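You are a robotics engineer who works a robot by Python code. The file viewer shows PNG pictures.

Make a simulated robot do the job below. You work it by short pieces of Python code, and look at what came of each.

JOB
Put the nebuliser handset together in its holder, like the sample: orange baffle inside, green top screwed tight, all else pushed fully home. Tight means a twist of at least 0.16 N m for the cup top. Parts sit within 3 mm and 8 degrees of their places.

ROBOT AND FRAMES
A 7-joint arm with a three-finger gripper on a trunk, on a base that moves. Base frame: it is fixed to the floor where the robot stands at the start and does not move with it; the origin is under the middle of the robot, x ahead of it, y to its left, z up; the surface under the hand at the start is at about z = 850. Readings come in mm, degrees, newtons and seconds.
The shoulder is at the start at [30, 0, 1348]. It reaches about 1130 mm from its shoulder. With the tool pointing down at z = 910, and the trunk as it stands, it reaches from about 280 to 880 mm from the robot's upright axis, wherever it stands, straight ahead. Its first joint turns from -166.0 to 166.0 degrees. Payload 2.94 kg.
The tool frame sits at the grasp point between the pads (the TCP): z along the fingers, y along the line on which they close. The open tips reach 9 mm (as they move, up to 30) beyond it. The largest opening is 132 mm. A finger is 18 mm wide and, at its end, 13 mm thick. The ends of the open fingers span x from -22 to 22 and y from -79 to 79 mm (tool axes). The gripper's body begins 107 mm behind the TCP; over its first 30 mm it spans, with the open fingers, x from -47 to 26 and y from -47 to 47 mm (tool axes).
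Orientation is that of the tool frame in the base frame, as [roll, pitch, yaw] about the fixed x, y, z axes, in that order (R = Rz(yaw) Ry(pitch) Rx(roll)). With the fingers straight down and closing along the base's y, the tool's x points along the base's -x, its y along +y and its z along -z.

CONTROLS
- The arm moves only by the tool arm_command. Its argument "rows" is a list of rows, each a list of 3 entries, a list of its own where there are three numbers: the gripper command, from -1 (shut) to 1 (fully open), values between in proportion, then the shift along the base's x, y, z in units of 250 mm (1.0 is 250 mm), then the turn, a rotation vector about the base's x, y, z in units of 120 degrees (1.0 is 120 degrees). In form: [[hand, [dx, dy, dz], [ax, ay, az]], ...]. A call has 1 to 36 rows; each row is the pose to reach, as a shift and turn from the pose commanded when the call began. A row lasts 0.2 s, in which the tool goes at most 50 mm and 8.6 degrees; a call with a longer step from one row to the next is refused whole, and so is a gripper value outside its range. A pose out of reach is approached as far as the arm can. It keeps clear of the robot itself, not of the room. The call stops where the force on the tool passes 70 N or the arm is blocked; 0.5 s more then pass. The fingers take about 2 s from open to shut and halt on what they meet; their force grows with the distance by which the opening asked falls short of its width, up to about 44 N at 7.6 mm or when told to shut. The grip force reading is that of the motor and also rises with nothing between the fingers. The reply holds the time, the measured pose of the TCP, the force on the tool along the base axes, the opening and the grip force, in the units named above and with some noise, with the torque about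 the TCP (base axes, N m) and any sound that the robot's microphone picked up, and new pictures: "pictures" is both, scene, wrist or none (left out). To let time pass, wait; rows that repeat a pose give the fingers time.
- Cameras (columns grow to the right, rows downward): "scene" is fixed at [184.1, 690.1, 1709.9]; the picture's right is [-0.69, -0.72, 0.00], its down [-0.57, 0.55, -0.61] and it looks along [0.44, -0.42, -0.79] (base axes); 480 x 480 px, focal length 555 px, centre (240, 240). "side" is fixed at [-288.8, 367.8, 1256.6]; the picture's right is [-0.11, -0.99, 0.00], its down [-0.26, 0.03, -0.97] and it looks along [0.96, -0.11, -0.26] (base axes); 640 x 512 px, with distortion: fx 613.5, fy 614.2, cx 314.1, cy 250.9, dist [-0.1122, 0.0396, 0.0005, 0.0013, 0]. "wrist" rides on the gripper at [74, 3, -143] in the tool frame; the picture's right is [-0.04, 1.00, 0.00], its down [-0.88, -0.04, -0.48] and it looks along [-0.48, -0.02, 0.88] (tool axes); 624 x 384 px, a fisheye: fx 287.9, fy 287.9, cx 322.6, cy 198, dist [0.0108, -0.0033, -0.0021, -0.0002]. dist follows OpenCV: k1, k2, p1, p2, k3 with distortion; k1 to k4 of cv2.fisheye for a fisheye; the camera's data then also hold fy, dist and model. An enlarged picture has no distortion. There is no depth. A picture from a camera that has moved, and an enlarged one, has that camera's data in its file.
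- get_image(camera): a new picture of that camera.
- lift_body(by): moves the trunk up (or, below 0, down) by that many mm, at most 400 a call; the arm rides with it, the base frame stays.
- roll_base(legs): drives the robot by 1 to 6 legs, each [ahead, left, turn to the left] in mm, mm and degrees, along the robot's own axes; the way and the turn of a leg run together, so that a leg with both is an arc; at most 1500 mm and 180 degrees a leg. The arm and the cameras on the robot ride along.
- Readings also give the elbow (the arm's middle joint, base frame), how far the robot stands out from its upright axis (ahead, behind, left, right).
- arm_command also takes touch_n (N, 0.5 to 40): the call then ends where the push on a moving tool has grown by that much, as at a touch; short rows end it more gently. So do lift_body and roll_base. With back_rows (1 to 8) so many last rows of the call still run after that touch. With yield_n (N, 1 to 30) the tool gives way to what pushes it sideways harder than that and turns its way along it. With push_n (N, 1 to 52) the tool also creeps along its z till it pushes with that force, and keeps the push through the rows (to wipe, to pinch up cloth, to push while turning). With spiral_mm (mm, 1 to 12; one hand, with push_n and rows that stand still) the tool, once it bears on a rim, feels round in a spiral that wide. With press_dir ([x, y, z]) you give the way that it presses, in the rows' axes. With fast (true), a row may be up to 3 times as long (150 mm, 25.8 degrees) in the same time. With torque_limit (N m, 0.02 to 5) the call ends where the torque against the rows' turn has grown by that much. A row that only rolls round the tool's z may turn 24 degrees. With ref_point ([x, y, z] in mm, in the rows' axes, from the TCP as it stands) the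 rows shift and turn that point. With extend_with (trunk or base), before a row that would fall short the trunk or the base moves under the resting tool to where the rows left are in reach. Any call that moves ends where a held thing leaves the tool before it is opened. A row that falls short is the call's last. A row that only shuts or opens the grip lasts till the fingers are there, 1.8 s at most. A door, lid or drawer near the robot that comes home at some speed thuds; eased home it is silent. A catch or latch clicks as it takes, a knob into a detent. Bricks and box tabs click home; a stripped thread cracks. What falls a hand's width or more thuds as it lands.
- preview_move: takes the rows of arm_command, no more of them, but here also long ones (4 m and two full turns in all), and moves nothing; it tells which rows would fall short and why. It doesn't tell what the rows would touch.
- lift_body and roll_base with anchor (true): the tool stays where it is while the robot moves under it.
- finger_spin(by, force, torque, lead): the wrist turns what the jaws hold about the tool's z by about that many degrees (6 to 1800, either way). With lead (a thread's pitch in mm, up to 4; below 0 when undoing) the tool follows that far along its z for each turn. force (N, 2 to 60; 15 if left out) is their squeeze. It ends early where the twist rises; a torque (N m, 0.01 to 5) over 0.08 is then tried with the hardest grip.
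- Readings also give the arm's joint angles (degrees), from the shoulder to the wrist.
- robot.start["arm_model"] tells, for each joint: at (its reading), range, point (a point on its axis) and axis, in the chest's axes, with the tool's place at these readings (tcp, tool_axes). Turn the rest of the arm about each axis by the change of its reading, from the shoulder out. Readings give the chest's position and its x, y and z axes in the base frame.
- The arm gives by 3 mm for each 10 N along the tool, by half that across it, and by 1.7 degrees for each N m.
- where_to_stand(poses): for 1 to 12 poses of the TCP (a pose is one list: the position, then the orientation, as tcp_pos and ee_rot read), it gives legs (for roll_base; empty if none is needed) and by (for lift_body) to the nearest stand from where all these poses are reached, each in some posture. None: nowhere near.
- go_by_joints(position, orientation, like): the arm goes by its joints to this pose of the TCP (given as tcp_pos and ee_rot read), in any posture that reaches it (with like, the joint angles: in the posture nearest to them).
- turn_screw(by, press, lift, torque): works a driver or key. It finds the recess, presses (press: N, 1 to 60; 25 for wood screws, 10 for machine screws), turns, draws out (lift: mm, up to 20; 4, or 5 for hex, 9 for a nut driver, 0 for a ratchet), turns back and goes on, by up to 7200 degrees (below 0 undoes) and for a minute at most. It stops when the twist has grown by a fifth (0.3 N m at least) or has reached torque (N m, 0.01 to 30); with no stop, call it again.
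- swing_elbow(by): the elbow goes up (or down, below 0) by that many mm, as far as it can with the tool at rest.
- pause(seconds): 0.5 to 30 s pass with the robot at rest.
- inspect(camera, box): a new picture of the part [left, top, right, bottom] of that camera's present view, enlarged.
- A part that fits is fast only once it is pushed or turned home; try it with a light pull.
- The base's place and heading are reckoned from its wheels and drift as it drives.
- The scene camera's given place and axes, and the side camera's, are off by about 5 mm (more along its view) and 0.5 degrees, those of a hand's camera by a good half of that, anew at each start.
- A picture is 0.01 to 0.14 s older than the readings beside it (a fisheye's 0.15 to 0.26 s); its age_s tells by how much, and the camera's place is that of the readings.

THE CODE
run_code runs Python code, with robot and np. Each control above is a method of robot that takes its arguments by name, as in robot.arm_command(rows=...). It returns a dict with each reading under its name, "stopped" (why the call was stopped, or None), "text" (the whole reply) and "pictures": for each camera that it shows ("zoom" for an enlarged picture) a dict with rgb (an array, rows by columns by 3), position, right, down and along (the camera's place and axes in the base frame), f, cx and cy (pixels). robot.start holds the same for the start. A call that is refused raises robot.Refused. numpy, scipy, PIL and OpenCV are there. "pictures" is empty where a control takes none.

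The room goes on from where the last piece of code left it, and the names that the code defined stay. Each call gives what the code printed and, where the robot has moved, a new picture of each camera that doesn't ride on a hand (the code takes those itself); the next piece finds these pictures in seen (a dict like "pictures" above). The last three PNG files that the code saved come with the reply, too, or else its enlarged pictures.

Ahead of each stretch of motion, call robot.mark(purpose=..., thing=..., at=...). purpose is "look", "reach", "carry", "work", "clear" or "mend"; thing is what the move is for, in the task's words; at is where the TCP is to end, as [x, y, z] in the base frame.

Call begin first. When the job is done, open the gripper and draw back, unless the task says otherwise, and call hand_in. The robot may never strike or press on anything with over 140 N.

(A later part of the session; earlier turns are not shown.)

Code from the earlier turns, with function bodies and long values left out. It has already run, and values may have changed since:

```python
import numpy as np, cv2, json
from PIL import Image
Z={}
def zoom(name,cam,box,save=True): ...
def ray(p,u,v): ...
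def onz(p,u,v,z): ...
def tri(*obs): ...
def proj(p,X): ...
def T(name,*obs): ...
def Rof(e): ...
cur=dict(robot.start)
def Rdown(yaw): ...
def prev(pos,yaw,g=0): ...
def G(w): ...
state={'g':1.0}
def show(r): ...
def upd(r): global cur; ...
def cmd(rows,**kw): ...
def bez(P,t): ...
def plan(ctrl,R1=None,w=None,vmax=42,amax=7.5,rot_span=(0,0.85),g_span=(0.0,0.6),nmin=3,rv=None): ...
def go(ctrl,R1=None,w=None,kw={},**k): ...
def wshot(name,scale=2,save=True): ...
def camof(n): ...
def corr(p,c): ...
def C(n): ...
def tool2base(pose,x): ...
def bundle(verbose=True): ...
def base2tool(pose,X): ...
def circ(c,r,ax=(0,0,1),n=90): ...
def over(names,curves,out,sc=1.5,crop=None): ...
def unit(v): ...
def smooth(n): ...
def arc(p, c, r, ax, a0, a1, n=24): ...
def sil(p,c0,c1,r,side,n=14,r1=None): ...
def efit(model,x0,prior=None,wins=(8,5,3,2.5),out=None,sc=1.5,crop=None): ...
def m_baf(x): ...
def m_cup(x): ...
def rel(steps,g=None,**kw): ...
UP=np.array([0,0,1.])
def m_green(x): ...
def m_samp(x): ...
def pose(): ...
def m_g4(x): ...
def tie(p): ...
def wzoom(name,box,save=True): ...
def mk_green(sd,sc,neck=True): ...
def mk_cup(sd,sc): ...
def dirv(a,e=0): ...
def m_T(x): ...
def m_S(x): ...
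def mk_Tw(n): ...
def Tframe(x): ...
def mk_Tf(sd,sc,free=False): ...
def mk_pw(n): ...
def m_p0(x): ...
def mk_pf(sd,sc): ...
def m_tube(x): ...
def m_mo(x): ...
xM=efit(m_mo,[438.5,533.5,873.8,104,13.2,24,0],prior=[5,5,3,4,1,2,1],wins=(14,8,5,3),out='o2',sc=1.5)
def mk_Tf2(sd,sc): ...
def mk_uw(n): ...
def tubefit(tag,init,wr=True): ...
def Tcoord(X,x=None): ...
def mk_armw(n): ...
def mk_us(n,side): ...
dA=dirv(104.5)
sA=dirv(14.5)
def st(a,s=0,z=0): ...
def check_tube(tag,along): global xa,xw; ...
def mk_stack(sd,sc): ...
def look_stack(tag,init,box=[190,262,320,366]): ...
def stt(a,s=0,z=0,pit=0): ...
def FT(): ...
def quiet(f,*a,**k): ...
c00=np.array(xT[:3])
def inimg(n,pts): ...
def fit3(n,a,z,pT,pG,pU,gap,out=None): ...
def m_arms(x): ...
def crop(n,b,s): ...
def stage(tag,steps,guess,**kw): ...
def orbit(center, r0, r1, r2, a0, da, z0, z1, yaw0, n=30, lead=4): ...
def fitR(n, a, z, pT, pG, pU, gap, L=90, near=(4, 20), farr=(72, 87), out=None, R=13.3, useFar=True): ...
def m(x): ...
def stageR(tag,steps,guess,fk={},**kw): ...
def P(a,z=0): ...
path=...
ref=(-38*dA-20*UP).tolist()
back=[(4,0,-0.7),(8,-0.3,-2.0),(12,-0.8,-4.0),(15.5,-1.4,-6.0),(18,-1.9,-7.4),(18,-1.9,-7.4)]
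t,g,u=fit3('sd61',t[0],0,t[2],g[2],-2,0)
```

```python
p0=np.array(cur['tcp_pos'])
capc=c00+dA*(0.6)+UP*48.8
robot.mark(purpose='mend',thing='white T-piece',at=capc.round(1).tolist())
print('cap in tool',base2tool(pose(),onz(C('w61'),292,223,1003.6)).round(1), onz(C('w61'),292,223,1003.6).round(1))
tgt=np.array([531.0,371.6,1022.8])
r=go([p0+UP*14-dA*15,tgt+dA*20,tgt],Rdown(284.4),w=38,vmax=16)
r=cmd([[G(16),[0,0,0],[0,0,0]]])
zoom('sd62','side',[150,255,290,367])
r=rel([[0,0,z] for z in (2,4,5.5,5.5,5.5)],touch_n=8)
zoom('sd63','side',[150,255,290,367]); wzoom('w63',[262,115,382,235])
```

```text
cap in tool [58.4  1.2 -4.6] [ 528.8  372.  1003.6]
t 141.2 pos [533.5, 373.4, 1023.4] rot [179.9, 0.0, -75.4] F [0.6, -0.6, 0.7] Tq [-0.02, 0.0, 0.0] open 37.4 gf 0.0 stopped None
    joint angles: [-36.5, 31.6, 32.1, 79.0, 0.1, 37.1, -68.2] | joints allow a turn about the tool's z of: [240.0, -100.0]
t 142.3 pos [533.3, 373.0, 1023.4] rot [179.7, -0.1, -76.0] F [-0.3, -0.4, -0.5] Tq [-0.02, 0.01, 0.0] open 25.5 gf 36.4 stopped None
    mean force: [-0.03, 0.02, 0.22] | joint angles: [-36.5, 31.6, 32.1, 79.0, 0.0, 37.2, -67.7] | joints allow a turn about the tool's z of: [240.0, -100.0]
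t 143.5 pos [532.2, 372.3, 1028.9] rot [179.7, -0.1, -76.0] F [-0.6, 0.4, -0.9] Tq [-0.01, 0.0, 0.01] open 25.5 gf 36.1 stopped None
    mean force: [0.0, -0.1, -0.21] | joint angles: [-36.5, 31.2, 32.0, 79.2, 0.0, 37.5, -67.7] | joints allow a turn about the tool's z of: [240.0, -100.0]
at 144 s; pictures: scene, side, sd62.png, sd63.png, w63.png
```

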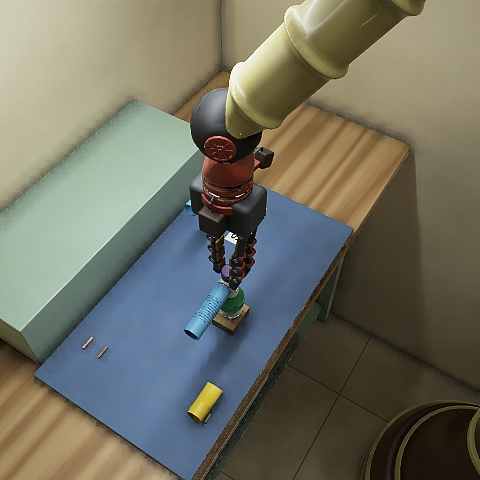

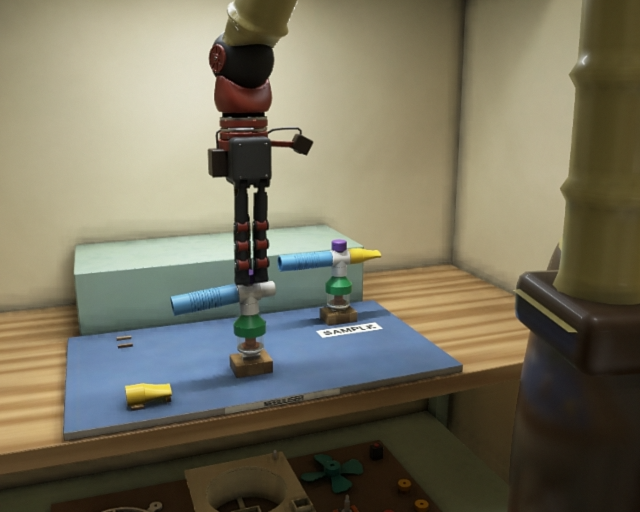

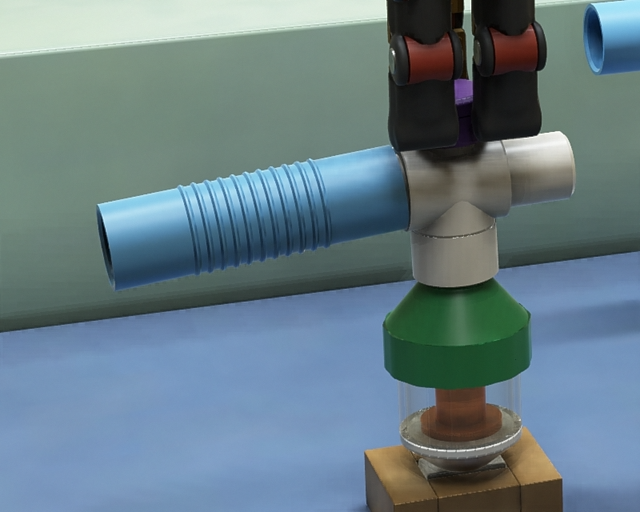

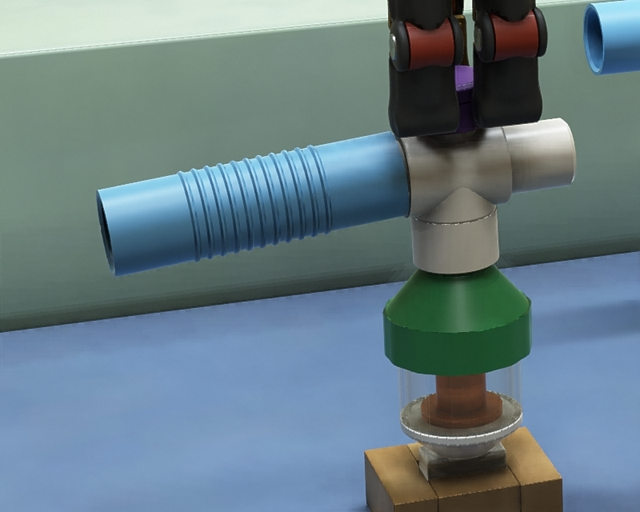

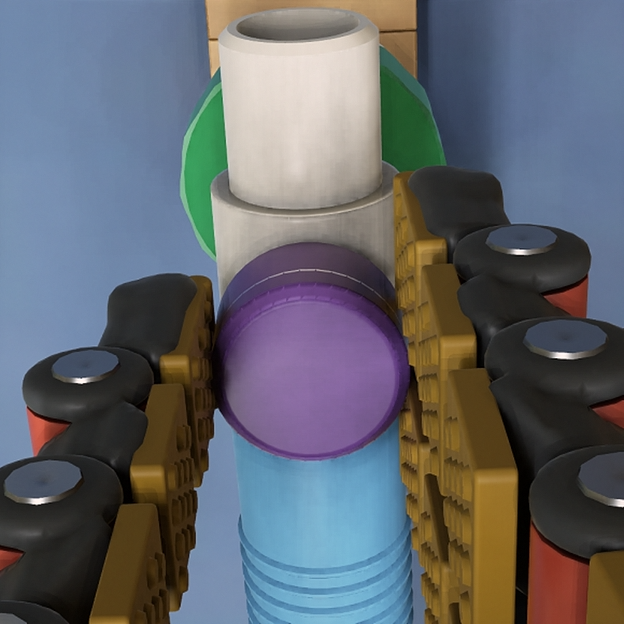

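```python
robot.mark(purpose='clear',thing='white T-piece',at=[531,371.6,1045])
g0=state['g']; s=[-0.3/250,-0.3/250,-7/250]
r=cmd([[g0,[0,0,-4/250],[0,0,0]],[g0,s,[0,0,0]],[G(42),s,[0,0,0]]])
gm=np.array(xM[:3])-28*dirv(104); print(gm)
robot.mark(purpose='reach',thing='yellow mouthpiece',at=[445.1,506.2,897])
rows,Q=plan([[531,372,1105],[455,490,1085],[444,509,1075],[445.1,506.2,930]],Rdown(284),w=42,vmax=30)
print(np.c_[(Q-c00)@dA,(Q-c00)@sA,Q[:,2]-30].round(0).tolist())
r=cmd(rows)
wzoom('w64',[252,85,392,225]); zoom('sd64','side',[150,255,290,367])
```

```text
t 144.7 pos [532.0, 372.5, 1020.5] rot [179.7, -0.2, -76.0] F [0.7, 0.5, -0.2] Tq [-0.02, -0.03, 0.02] open 42.2 gf 0.1 stopped None
    joint angles: [-36.6, 31.7, 32.3, 79.1, -0.1, 36.9, -67.5] | joints allow a turn about the tool's z of: [240.0, -100.0]
[445.03558629 506.26805492 873.71584755]
[[1.0, 1.0, 990.0], [2.0, 1.0, 999.0], [8.0, -1.0, 1018.0], [28.0, -8.0, 1038.0], [55.0, -17.0, 1047.0], [83.0, -26.0, 1047.0], [110.0, -35.0, 1039.0], [132.0, -42.0, 1021.0], [145.0, -47.0, 995.0], [150.0, -48.0, 966.0], [152.0, -49.0, 938.0], [153.0, -49.0, 918.0], [152.0, -49.0, 905.0], [152.0, -49.0, 900.0]]
t 147.6 pos [442.2, 505.5, 930.2] rot [179.9, 0.2, -76.0] F [0.6, 0.4, 0.4] Tq [0.03, -0.02, 0.03] open 42.2 gf 0.0 stopped None
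    joint angles: [-50.7, 43.6, 32.4, 70.3, 0.4, 33.3, -53.8] | joints allow a turn about the tool's z of: [220.0, -110.0]
at 148 s; pictures: scene, side, w64.png, sd64.png
```

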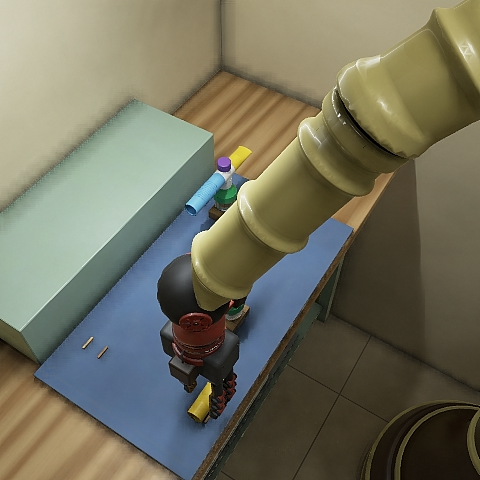

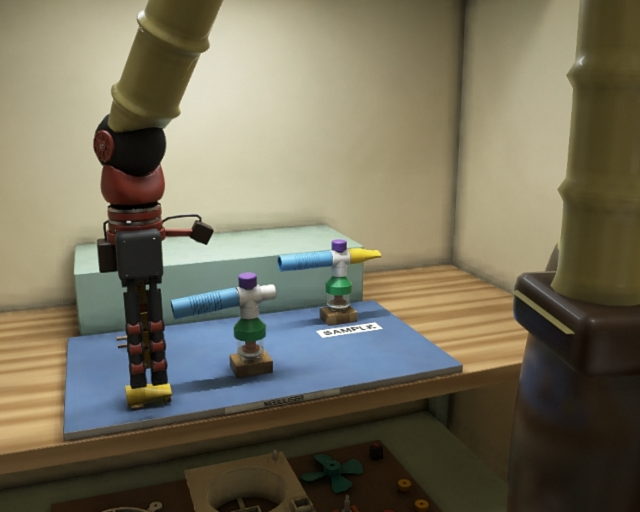

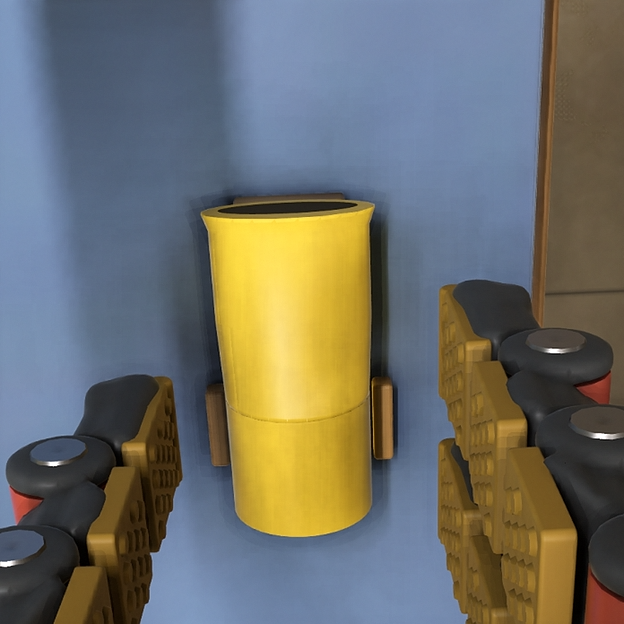

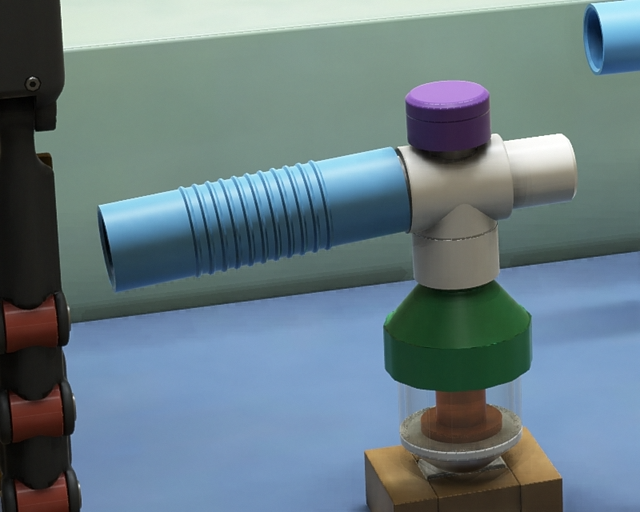

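```python
def mk_mw(n):
    def m(x):
        c=np.array(x[:3]); d=dirv(x[3],x[4]); p=C(n); o=[]
        for s in (1,-1): o+=[(n,sil(p,c-d*2,c-d*21,13.3,s,10))]
        o+=[(n,arc(p,c,13.3,d,-70,70,14)),(n,arc(p,c-d*23,13.3,d,-70,70,14))]
        sd_=np.cross(UP,d)
        for s in (1,-1): o+=[(n,np.array([c-d*a+s*sd_*13.4 for a in np.linspace(36,50,8)]))]
        return o
    return m
p=C('w64'); e0=onz(p,304,537,887); print(e0)
xm=efit(mk_mw('w64'),[e0[0],e0[1],873.7,104,0],prior=[5,5,1,4,.1],wins=(10,6,4,3),out='o1')
print('mouth in tool',base2tool(pose(),xm[:3]).round(1))
```

```text
[437.21155345 533.67503384 887.        ]
fit [437.24, 533.36, 874.12, 104.49, -0.03] rms 1.22
mouth in tool [-28.   -2.   56.2]
at 148 s; pictures: o1.png
```

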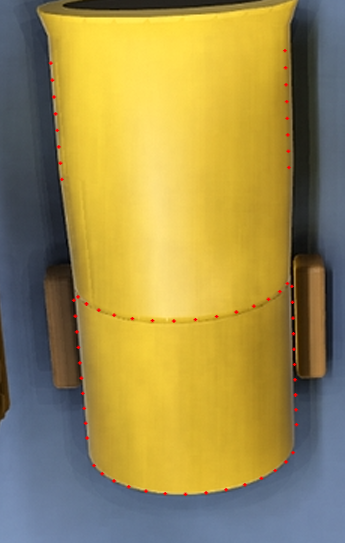

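```python
p0=np.array(cur['tcp_pos']); q=p0+2.3*dA+1.5*sA
r=go([[q[0],q[1],912],[q[0],q[1],897.3]],Rdown(284.2),w=37,vmax=12)
r=cmd([[G(16),[0,0,0],[0,0,0]]])
wzoom('w65',[252,105,392,245])
e0=onz(C('w65'),*[312,0][:1],0,887) if False else tool2base(pose(),[-25.5,0,23.7])
xm=efit(mk_mw('w65'),[e0[0],e0[1],873.9,104.2,0],prior=[5,5,.7,2,.1],wins=(12,8,5,3),out='o1')
inh=base2tool(pose(),xm[:3]); print('mouth in tool',inh.round(1))
def PP(a,s,z): return c00*[1,1,0]+dA*a+sA*s+UP*z
if 23<cur['opening']<28:
    zt=974.4+23.8
    rows,Q=plan([PP(155,-50,990),PP(120,-125,1005),PP(-120,-150,1000),PP(-150,0,zt),PP(-72,0,zt)],Rdown(284.4),vmax=30)
    print(np.c_[(Q-c00)@dA,(Q-c00)@sA,Q[:,2]].round(0).tolist())
```

```text
t 149.0 pos [447.3, 509.5, 897.3] rot [-179.8, 0.0, -75.3] F [-0.4, -0.2, -0.3] Tq [0.01, -0.01, 0.01] open 36.8 gf 0.0 stopped None
    joint angles: [-50.9, 47.6, 32.3, 67.5, -0.5, 32.0, -53.3] | joints allow a turn about the tool's z of: [220.0, -110.0]
t 150.2 pos [447.0, 509.3, 897.1] rot [-179.9, -0.1, -75.3] F [0.5, 0.6, 0.5] Tq [0.0, 0.01, 0.01] open 27.0 gf 40.2 stopped None
    mean force: [0.03, -0.48, 0.12] | joint angles: [-50.9, 47.7, 32.3, 67.5, -0.5, 32.1, -53.3] | joints allow a turn about the tool's z of: [220.0, -110.0]
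fit [440.02, 534.19, 874.74, 105.75, -0.02] rms 1.23
mouth in tool [-25.9   0.5  22.3]
[[155.0, -47.0, 897.0], [155.0, -47.0, 905.0], [153.0, -50.0, 921.0], [147.0, -57.0, 944.0], [130.0, -70.0, 965.0], [106.0, -82.0, 978.0], [78.0, -90.0, 986.0], [49.0, -95.0, 992.0], [19.0, -96.0, 995.0], [-10.0, -94.0, 997.0], [-39.0, -87.0, 999.0], [-67.0, -75.0, 999.0], [-91.0, -57.0, 999.0], [-104.0, -33.0, 999.0], [-99.0, -12.0, 998.0], [-86.0, -2.0, 998.0], [-76.0, -0.0, 998.0], [-72.0, -0.0, 998.0]]
at 150 s; pictures: scene, side, w65.png, o1.png
```

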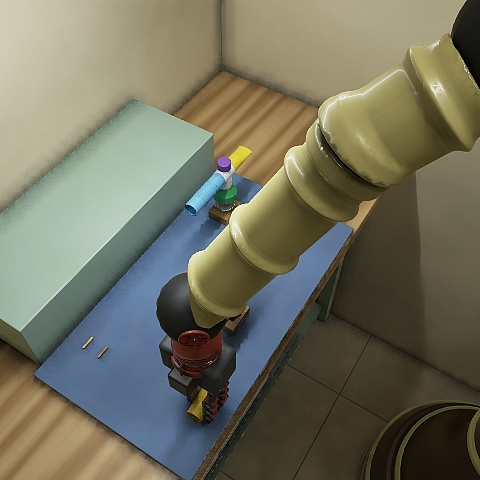

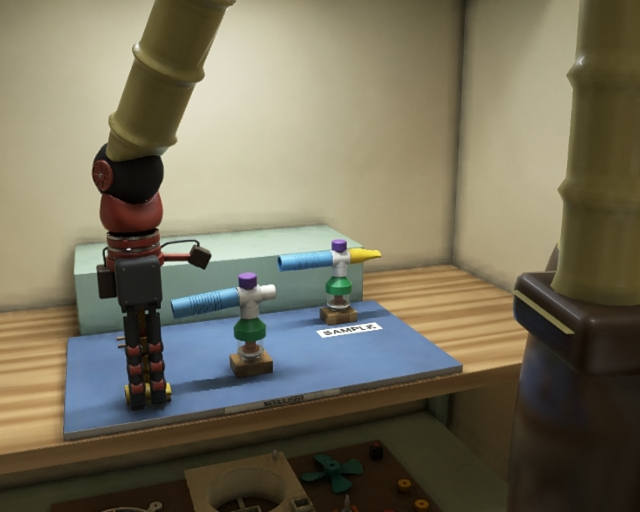

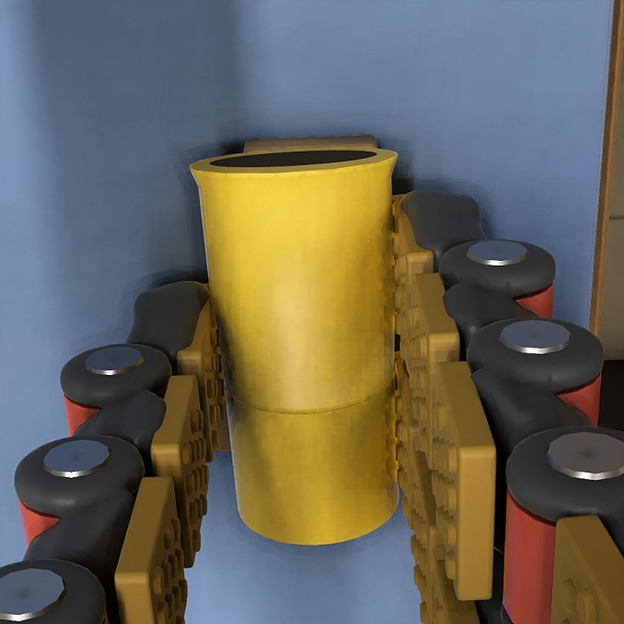

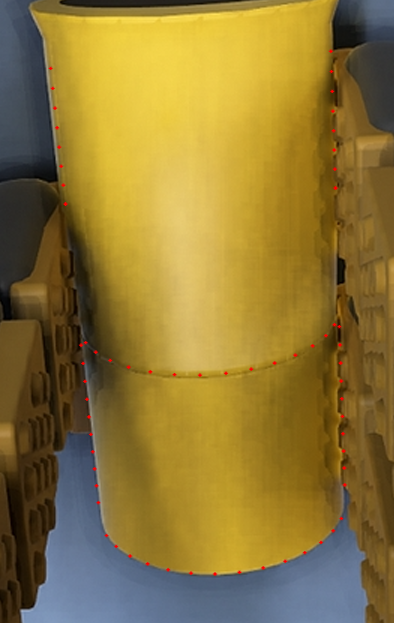

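```python
robot.mark(purpose='carry',thing='yellow mouthpiece',at=PP(-42,0,998).round(1).tolist())
r=go([PP(155,-50,990),PP(120,-125,1005),PP(-120,-150,1000),PP(-150,0,998.3),PP(-71,0.5,998.3)],Rdown(283.6),vmax=30)
zoom('sd66','side',[200,250,340,362]); zoom('sc66','scene',[205,225,285,305]); wzoom('w66',[242,110,402,280])
```

```text
t 154.1 pos [548.2, 303.0, 998.2] rot [-179.8, 0.2, -76.6] F [-0.6, -1.4, -1.4] Tq [-0.02, -0.01, 0.02] open 27.0 gf 42.3 stopped None
    joint angles: [-30.1, 30.3, 35.1, 81.9, 0.2, 32.1, -73.6] | joints allow a turn about the tool's z of: [240.0, -90.0]
at 154 s; pictures: scene, side, sd66.png, sc66.png, w66.png
```

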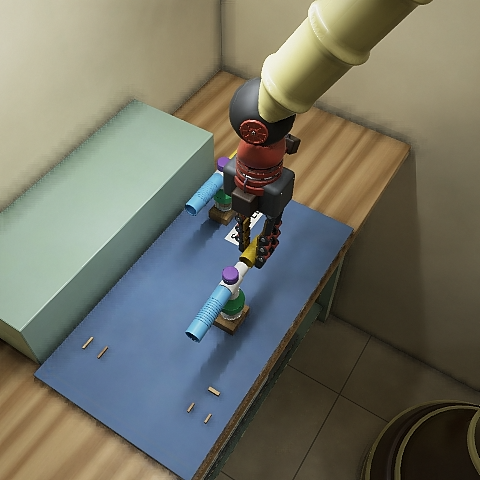

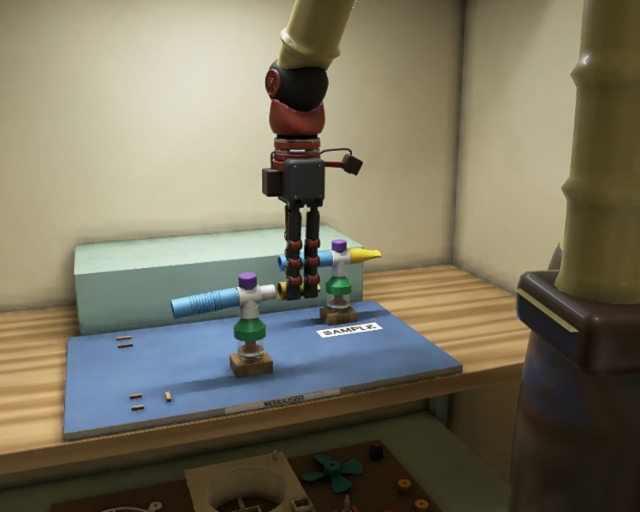

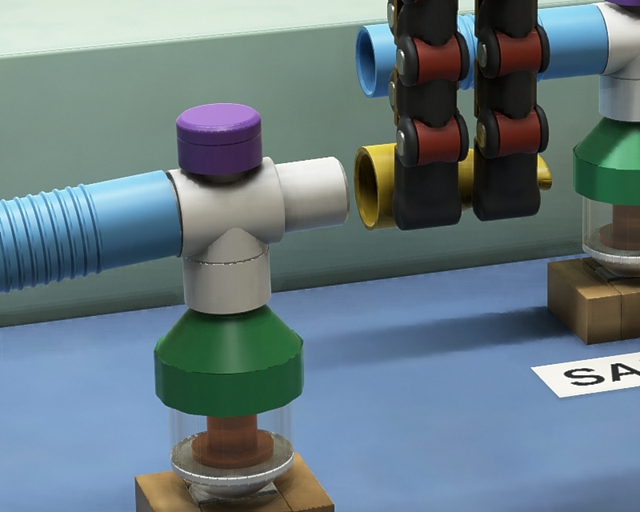

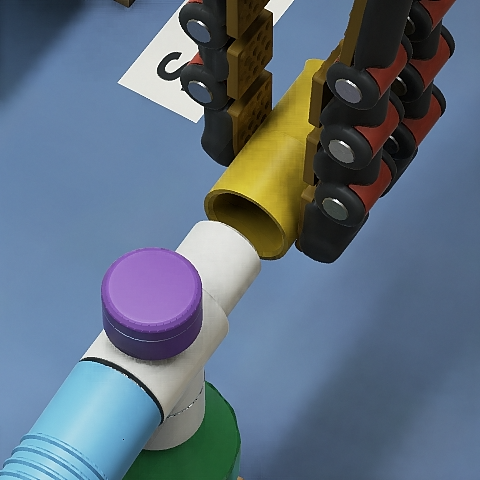

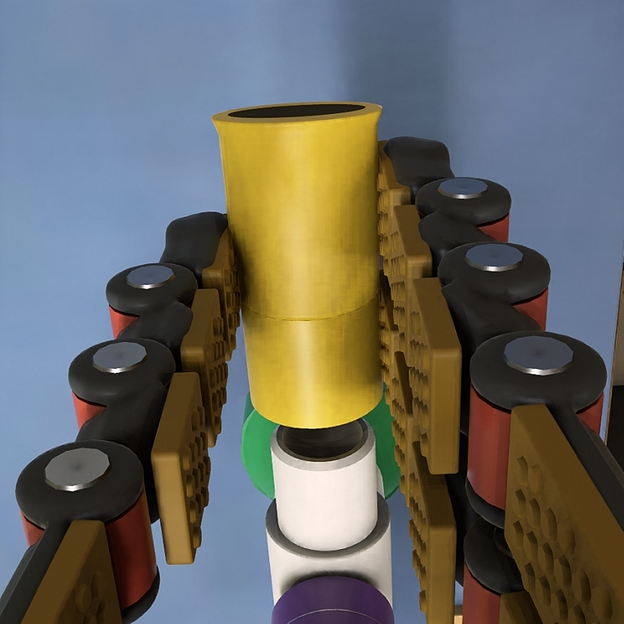

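```python
TUBE_ON=True
def fitT_R(sd,sc,init,arm=True,out=None):
    def m(x):
        c,d,up=Tframe(x); o=[]
        n=sd;p=C(n)
        for s in (1,-1): o+=[(n,sil(p,c-up*28,c-up*16,13.3,s,8)),(n,sil(p,c+up*16,c+up*27,13,s,8)),(n,sil(p,c-d*22,c-d*35,10.7,s,8))]
        o+=[(n,arc(p,c-up*30,13.3,up,-70,70,16)),(n,arc(p,c-d*36.8,10.7,d,-60,60,10)),(n,arc(p,c+up*24,13,up,-70,70,12))]
        n=sc;p=C(n)
        for s in (1,-1): o+=[(n,sil(p,c-d*26,c-d*35,10.7,s,8))]
        o+=[(n,arc(p,c+up*24,13,up,-70,70,16)),(n,arc(p,c-up*30,13.3,up,0,50,10)),(n,arc(p,c-d*36.8,10.7,d,-60,60,10)),(n,arc(p,c+up*28,13,up,100,260,12))]
        return o
    return efit(m,init,prior=[5,5,5,3,4,2],wins=(6,4,3,2.5),out=out,sc=2)
xT2=fitT_R('sd66','sc66',list(c00+1*dA)+[104.5,-1.8,0.2],out='o1')
def mk_mouth(sd,sc):
    def m(x):
        c=np.array(x[:3]); d=dirv(104.4); o=[]
        p=C(sd); o+=[(sd,arc(p,c,13.3,d,0,350,30))]
        p=C(sc); o+=[(sc,arc(p,c,13.3,d,-110,110,20)),(sc,sil(p,c-d*2,c-d*18,13.3,-1,8))]
        return o
    return m
xm=efit(mk_mouth('sd66','sc66'),list(c00-45*dA+0.5*UP),prior=[4,4,4],wins=(8,5,3),out='o2',sc=2.5)
print('socket in T frame',Tcoord(xm,xT2))
e0=tool2base(pose(),inh)
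xw=efit(mk_mw('w66'),list(e0)+[104.6,0],prior=[5,5,.7,2,.1],wins=(8,5,3))
def ma(x):
    c,d,up=Tframe(xT2); c=c+sA*x[0]; n='w66'; p=C(n); o=[]
    for s in (1,-1): o+=[(n,sil(p,c-d*2,c-d*13,13.3,s,8)),(n,sil(p,c-d*20,c-d*35,10.7,s,8))]
    return o
xa=efit(ma,[0],prior=[3],wins=(7,4,3))
print('wrist side',Tcoord(xw[:3],xT2)[1]-xa[0],'yaw',xw[3])
```

```text
fit [530.49, 372.01, 974.66, 104.4, -1.26, 0.17] rms 0.71
fit [541.65, 327.46, 975.88] rms 0.85
socket in T frame [-45.94  -0.28   0.21]
fit [541.69, 328.25, 975.79, 104.84, -0.02] rms 0.88
fit [-0.28] rms 0.68
wrist side 0.23887992829120416 yaw 104.84072595682191
at 154 s; pictures: o1.png, o2.png
```

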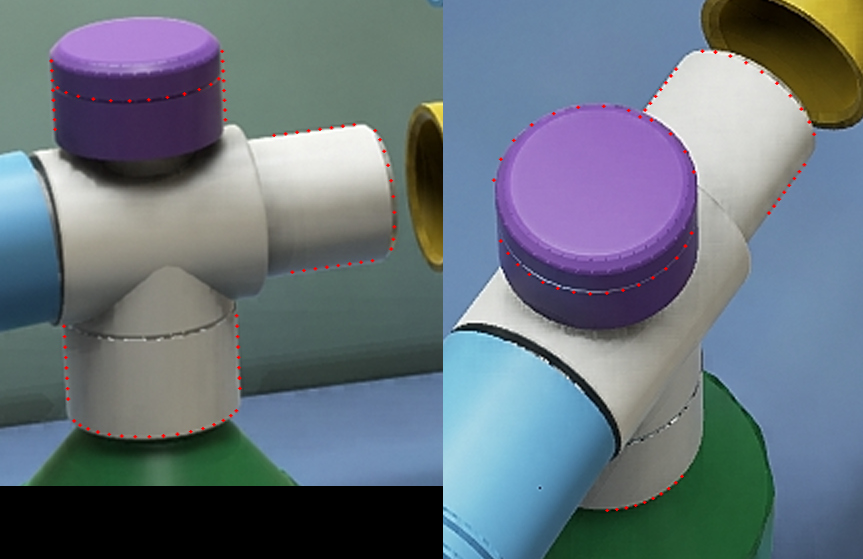

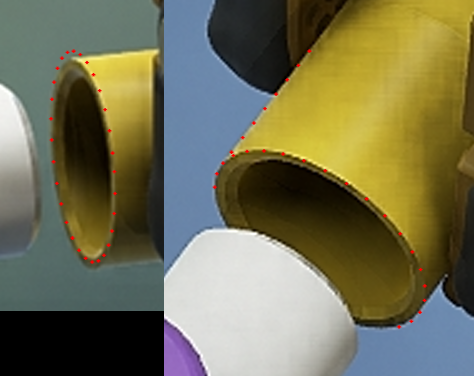

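```python
def look_m(tag,a,pT,gap,pM=0,z=0.3):
    zoom('sd'+tag,'side',[215,262,321,347])
    n='sd'+tag; p=C(n)
    def fr(x): d=dirv(104.4,x[2]); return c00+dA*x[0]+UP*x[1],d,np.cross(sA,d)
    def mT(x):
        c,d,up=fr(x); o=[]
        for s in (1,-1): o+=[(n,sil(p,c-up*28,c-up*16,13.3,s,8)),(n,sil(p,c+up*16,c+up*27,13,s,8))]
        return o+[(n,arc(p,c-up*30,13.3,up,-70,70,16)),(n,arc(p,c+up*24,13,up,-70,70,12)),(n,arc(p,c+d*16,13.3,d,-60,60,10))]
    t=quiet(efit,mT,[a,z,pT],prior=[4,4,4],wins=(9,6,4,3))
    def mU(x):
        c,d,up=fr([x[0],x[1],pM]); o=[]
        for s in (1,-1): o+=[(n,sil(p,c-d*0.5,c-d*6,13.3,s,10))]
        return o+[(n,arc(p,c,13.3,d,-80,80,16))]
    u=quiet(efit,mU,[t[0]-16-gap,t[1]-(16+gap)*np.radians(t[2])],prior=[4,4],wins=(12,8,5,3),out='o1',sc=3)
    ct,dt,ut=fr(t); cu=fr([u[0],u[1],0])[0]
    print(n,'T',t.round(2),'part',u.round(2),'| gap',round(-(cu-ct)@dt-16,2),'lat',round((cu-ct)@ut,2))
    return t,u
r=rel([st(1.5,0,0.7),st(3.7,0,1.0),st(5.5,0,1.0)])
t,u=look_m('67',1,-1.3,24.5)
```

```text
t 155.0 pos [546.4, 307.7, 999.7] rot [-179.8, 0.2, -76.5] F [-0.1, -0.1, -0.5] Tq [-0.03, 0.02, 0.0] open 27.0 gf 42.6 stopped None
    joint angles: [-30.7, 30.3, 35.1, 81.8, 0.2, 32.3, -73.1] | joints allow a turn about the tool's z of: [240.0, -100.0]
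sd67 T [ 1.08 -0.1  -1.48] part [-38.95   1.63] | gap 24.07 lat 0.7
at 155 s; pictures: scene, side, sd67.png, o1.png
```

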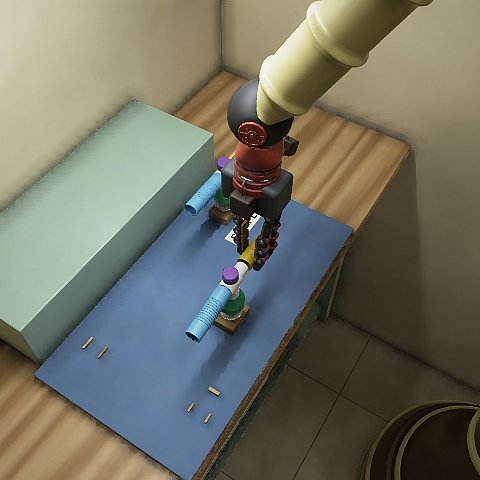

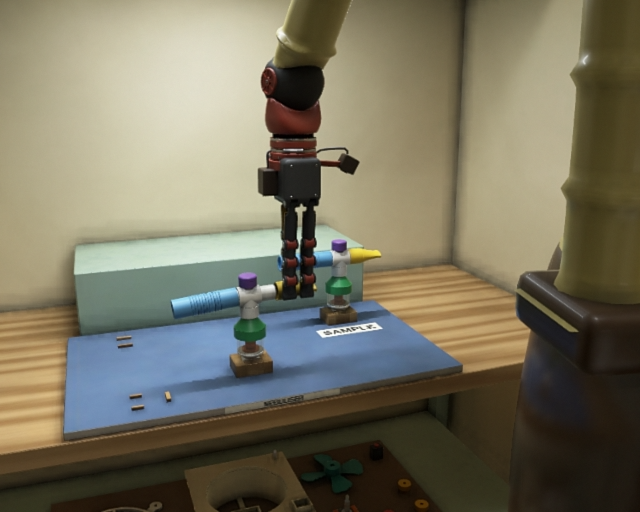

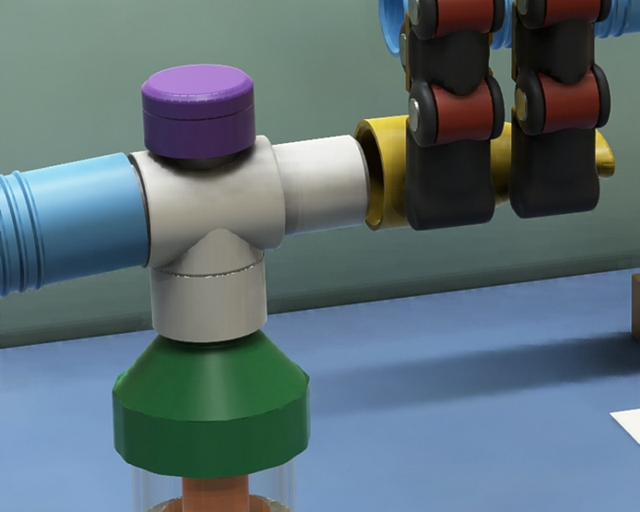

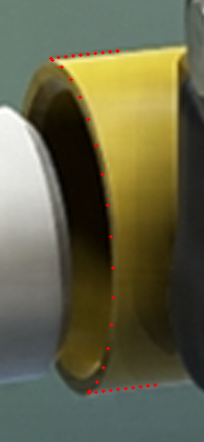

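```python
r=rel([st(a,0,z) for a,z in ((2,-.3),(4.5,-.5),(7,-.6),(10,-.7),(13,-.8),(15.5,-.9),(17.5,-.9))],touch_n=3); FT()
t,u=look_m('68',1.1,-1.4,6.5)
```

```text
t 156.7 pos [541.9, 323.9, 999.9] rot [-179.8, 0.2, -76.5] F [-0.4, -0.4, 0.1] Tq [0.0, -0.01, 0.04] open 27.0 gf 42.7 stopped None
    joint angles: [-32.3, 30.9, 34.7, 81.1, 0.2, 32.8, -71.4] | joints allow a turn about the tool's z of: [240.0, -100.0]
F along -0.3 side -0.5 z 0.1 Tq sA -0.0
sd68 T [ 3.8  0.1 -2.3] part [-21.33   1.77] | gap 9.18 lat 0.66
at 157 s; pictures: scene, side, sd68.png, o1.png
```

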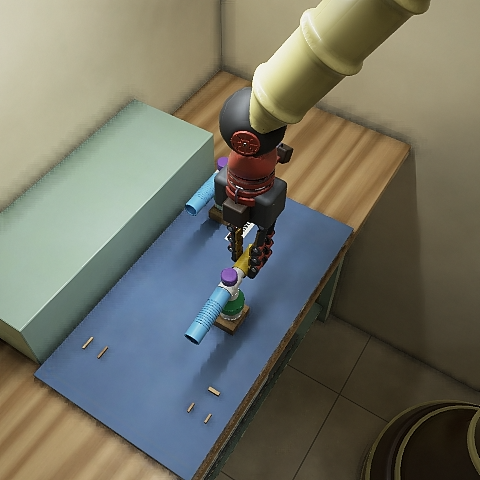

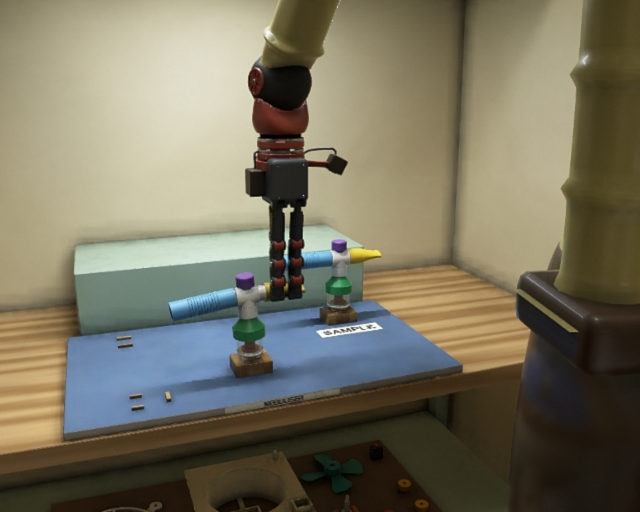

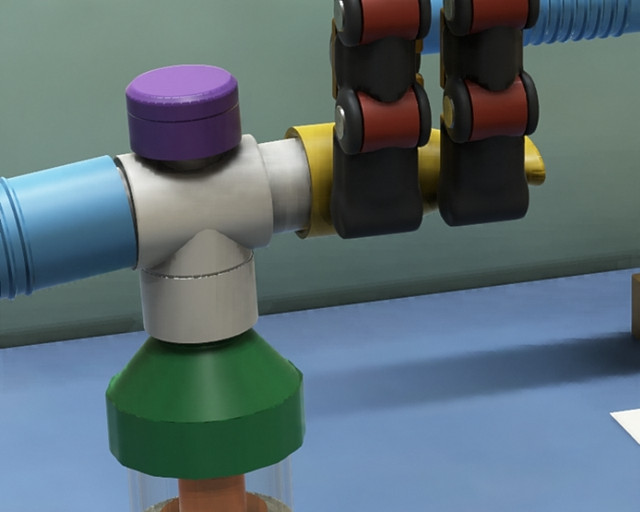

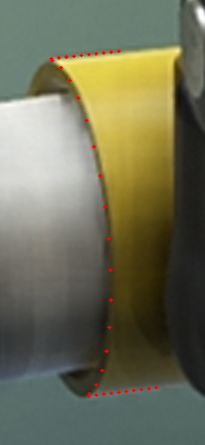

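```python
r=rel([st(a,0,z) for a,z in ((1.5,-.6),(3.5,-.8),(5.5,-.8))],touch_n=3); FT()
t,u=look_m('69',3.5,-2.2,3.5)
wzoom('w69',[272,185,372,285])
```

```text
t 158.1 pos [539.5, 327.6, 1000.1] rot [-179.8, 0.3, -76.5] F [0.8, -0.7, 1.6] Tq [0.04, 0.03, -0.02] open 27.0 gf 42.4 stopped stopped in row 3: the force on the tool changed by as much as was asked; the commanded pose now lies on the row's line, as far along as the tool got
    joint angles: [-32.5, 31.0, 34.7, 81.0, 0.3, 32.8, -71.3] | joints allow a turn about the tool's z of: [240.0, -100.0] | stopped in row 3: the force on the tool changed by as much as was asked; the commanded pose now lies on the row's line, as far along as the tool got
F along -0.9 side 0.6 z 1.6 Tq sA 0.05
sd69 T [ 4.74 -0.26 -3.12] part [-18.52   1.45] | gap 7.32 lat 0.44
at 158 s; pictures: scene, side, sd69.png, o1.png, w69.png
```

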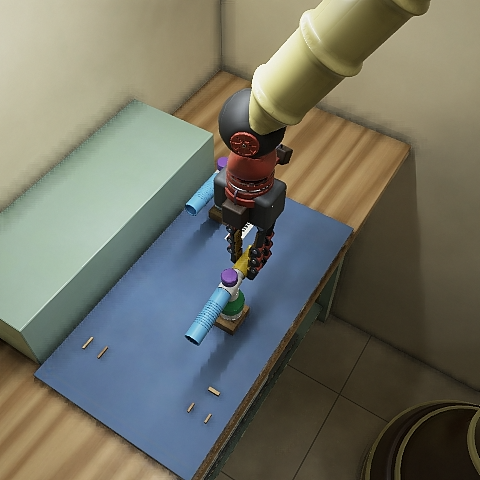

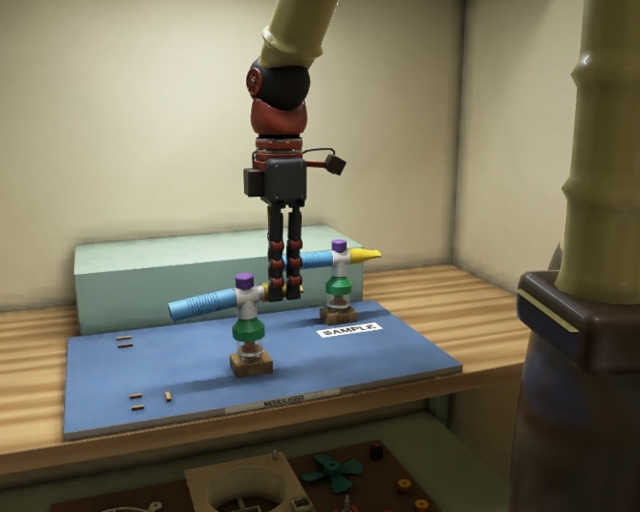

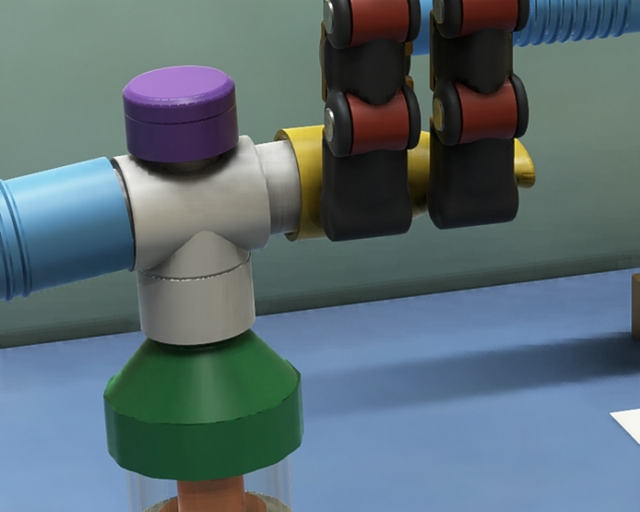

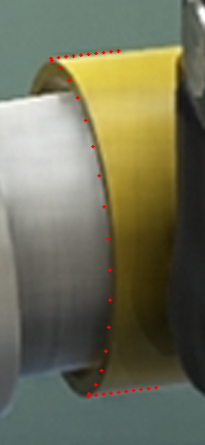

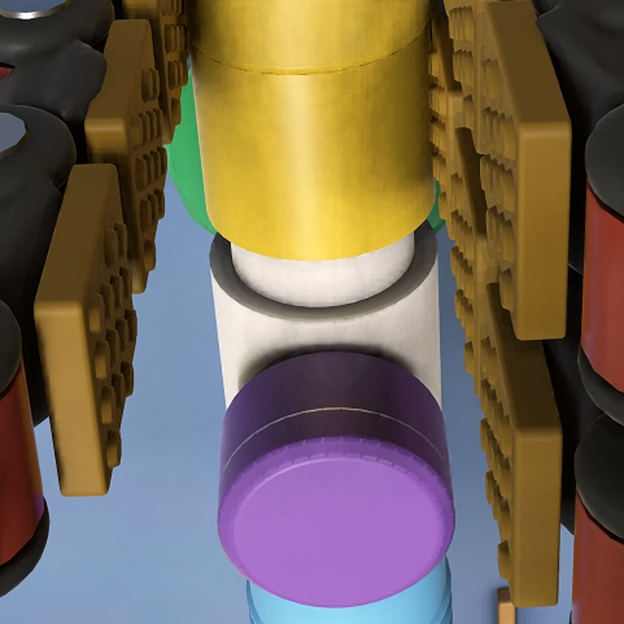

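```python
ref=(18*dA-23*UP).tolist()
r=rel([stt(0.5,0,0.3,-1.2),stt(1.2,0,0.6,-2.4),stt(2,0,0.8,-3),stt(2,0,0.8,-3),stt(2,0,0.8,-3)],ref_point=ref,touch_n=8); FT()
t,u=look_m('70',4.5,-3,5,pM=-3)
```

```text
t 159.3 pos [539.9, 329.4, 998.7] rot [-179.6, -2.6, -76.5] F [-0.5, 0.5, 0.4] Tq [-0.01, -0.03, 0.02] open 27.0 gf 42.9 stopped None
    mean force: [-0.09, -0.12, 0.41] | joint angles: [-34.0, 31.5, 34.3, 80.4, -4.6, 34.1, -65.8] | joints allow a turn about the tool's z of: [230.0, -100.0]
F along -0.1 side -0.1 z 0.41 Tq sA -0.02
sd70 T [ 3.36 -0.09 -2.26] part [-17.1   0.5] | gap 4.46 lat -0.22
at 159 s; pictures: scene, side, sd70.png, o1.png
```

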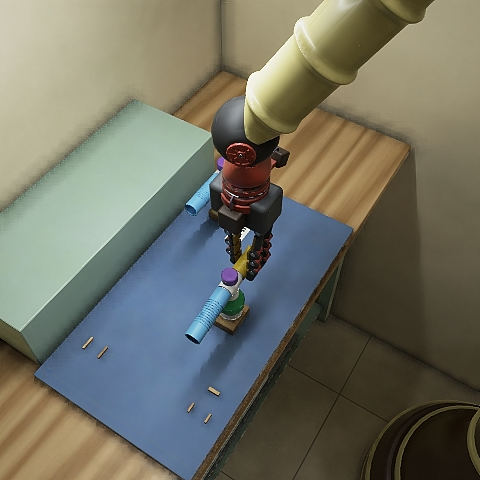

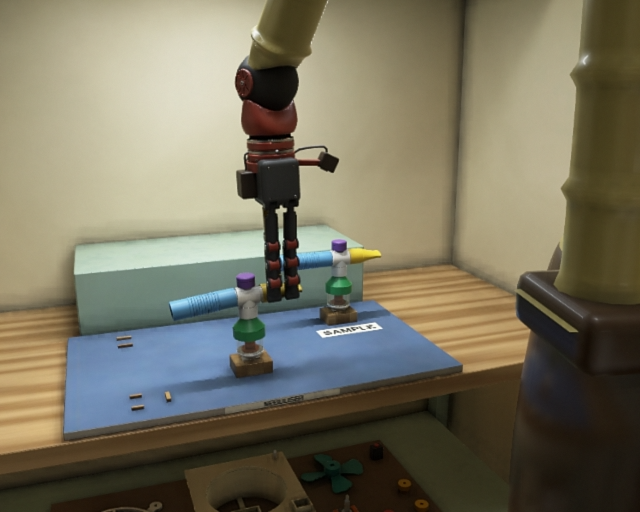

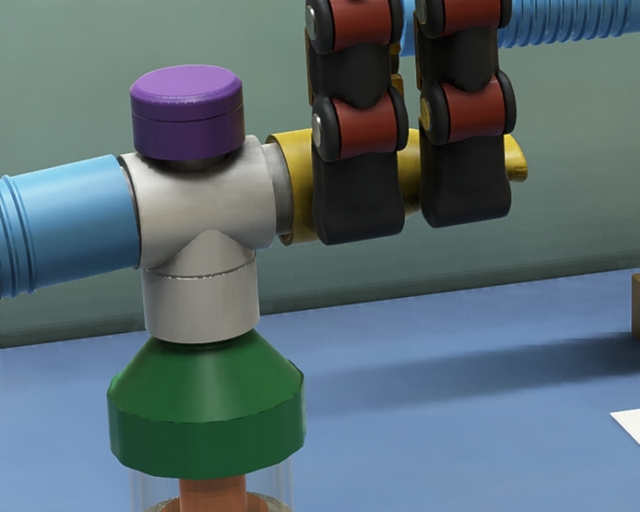

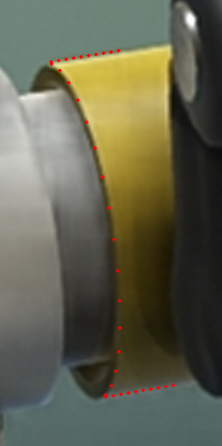

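```python
r=rel([st(a,0,0.1) for a in (1.5,3,4.3,4.3,4.3)],touch_n=6); FT()
t,u=look_m('71',4.5,-2.7,1.5,pM=-2.8)
wzoom('w71',[272,185,372,285])
```

```text
t 160.6 pos [539.0, 333.2, 1001.0] rot [-179.6, -2.6, -76.5] F [0.3, -0.4, -0.3] Tq [-0.04, -0.02, 0.0] open 27.0 gf 42.5 stopped None
    mean force: [0.3, 0.17, -0.32] | joint angles: [-34.3, 31.5, 34.2, 80.2, -4.5, 34.3, -65.4] | joints allow a turn about the tool's z of: [230.0, -100.0]
F along 0.1 side 0.3 z -0.32 Tq sA -0.04
sd71 T [ 4.32 -0.13 -2.75] part [-11.58   1.23] | gap -0.06 lat 0.59
at 161 s; pictures: scene, side, sd71.png, o1.png, w71.png
```

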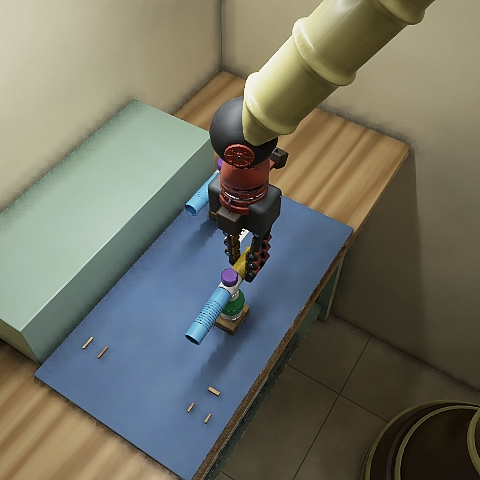

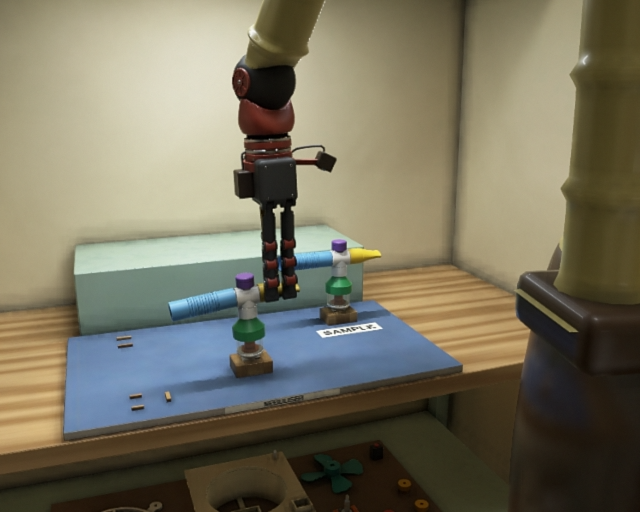

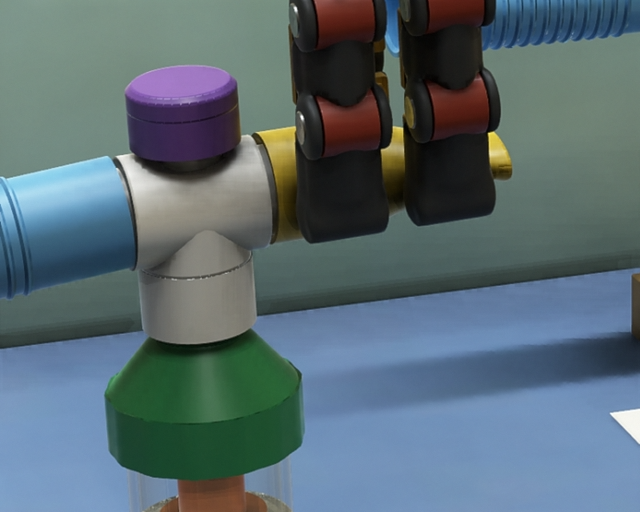

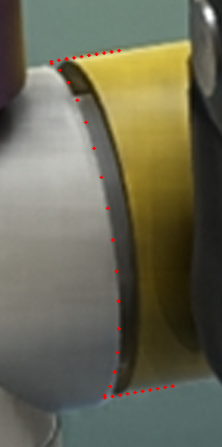

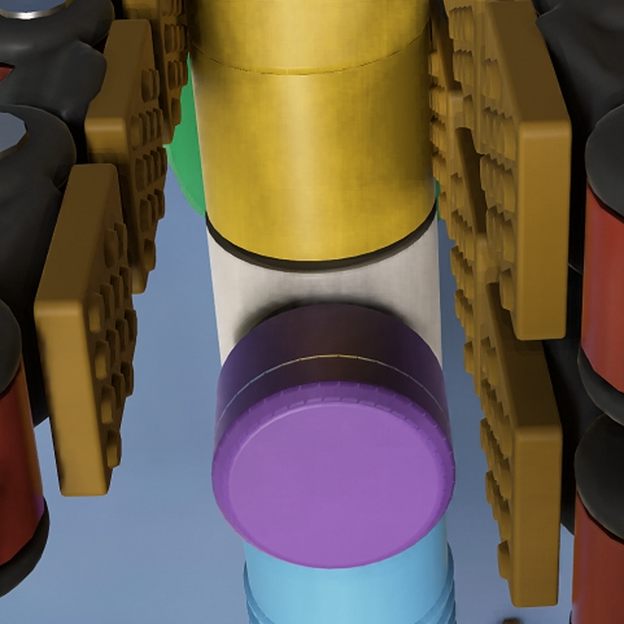

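```python
robot.mark(purpose='work',thing='yellow mouthpiece',at=PP(-42,0,998).round(1).tolist())
ref=(15*dA-24*UP).tolist()
path=[(2.2,0.1,-0.6),(4.5,0.3,-1.7),(7,0.6,-2.9),(9.5,0.8,-3.8),(12,1.0,-4.4),(14.5,1.0,-4.9),(17,1.0,-5.2)]
r=rel([stt(a,0,z,p_) for a,z,p_ in path+path[-1:]*2],ref_point=ref,touch_n=20); FT()
t,u=look_m('72',14,-8.5,0.3,pM=-8.3,z=0.3)
wzoom('w72',[272,185,372,285])
```

```text
t 162.5 pos [534.7, 348.4, 1005.0] rot [-179.8, -8.9, -76.6] F [3.9, -15.5, 7.1] Tq [-0.39, -0.12, -0.02] open 27.0 gf 42.6 stopped None
    mean force: [3.94, -14.81, 7.22] | joint angles: [-38.4, 34.0, 32.8, 77.1, -12.9, 40.1, -54.8] | joints allow a turn about the tool's z of: [230.0, -110.0]
F along -15.3 side 0.1 z 7.22 Tq sA -0.41
sd72 T [14.77 -0.39 -9.5 ] part [-0.73  2.43] | gap -0.25 lat 0.22
at 163 s; pictures: scene, side, sd72.png, o1.png, w72.png
```

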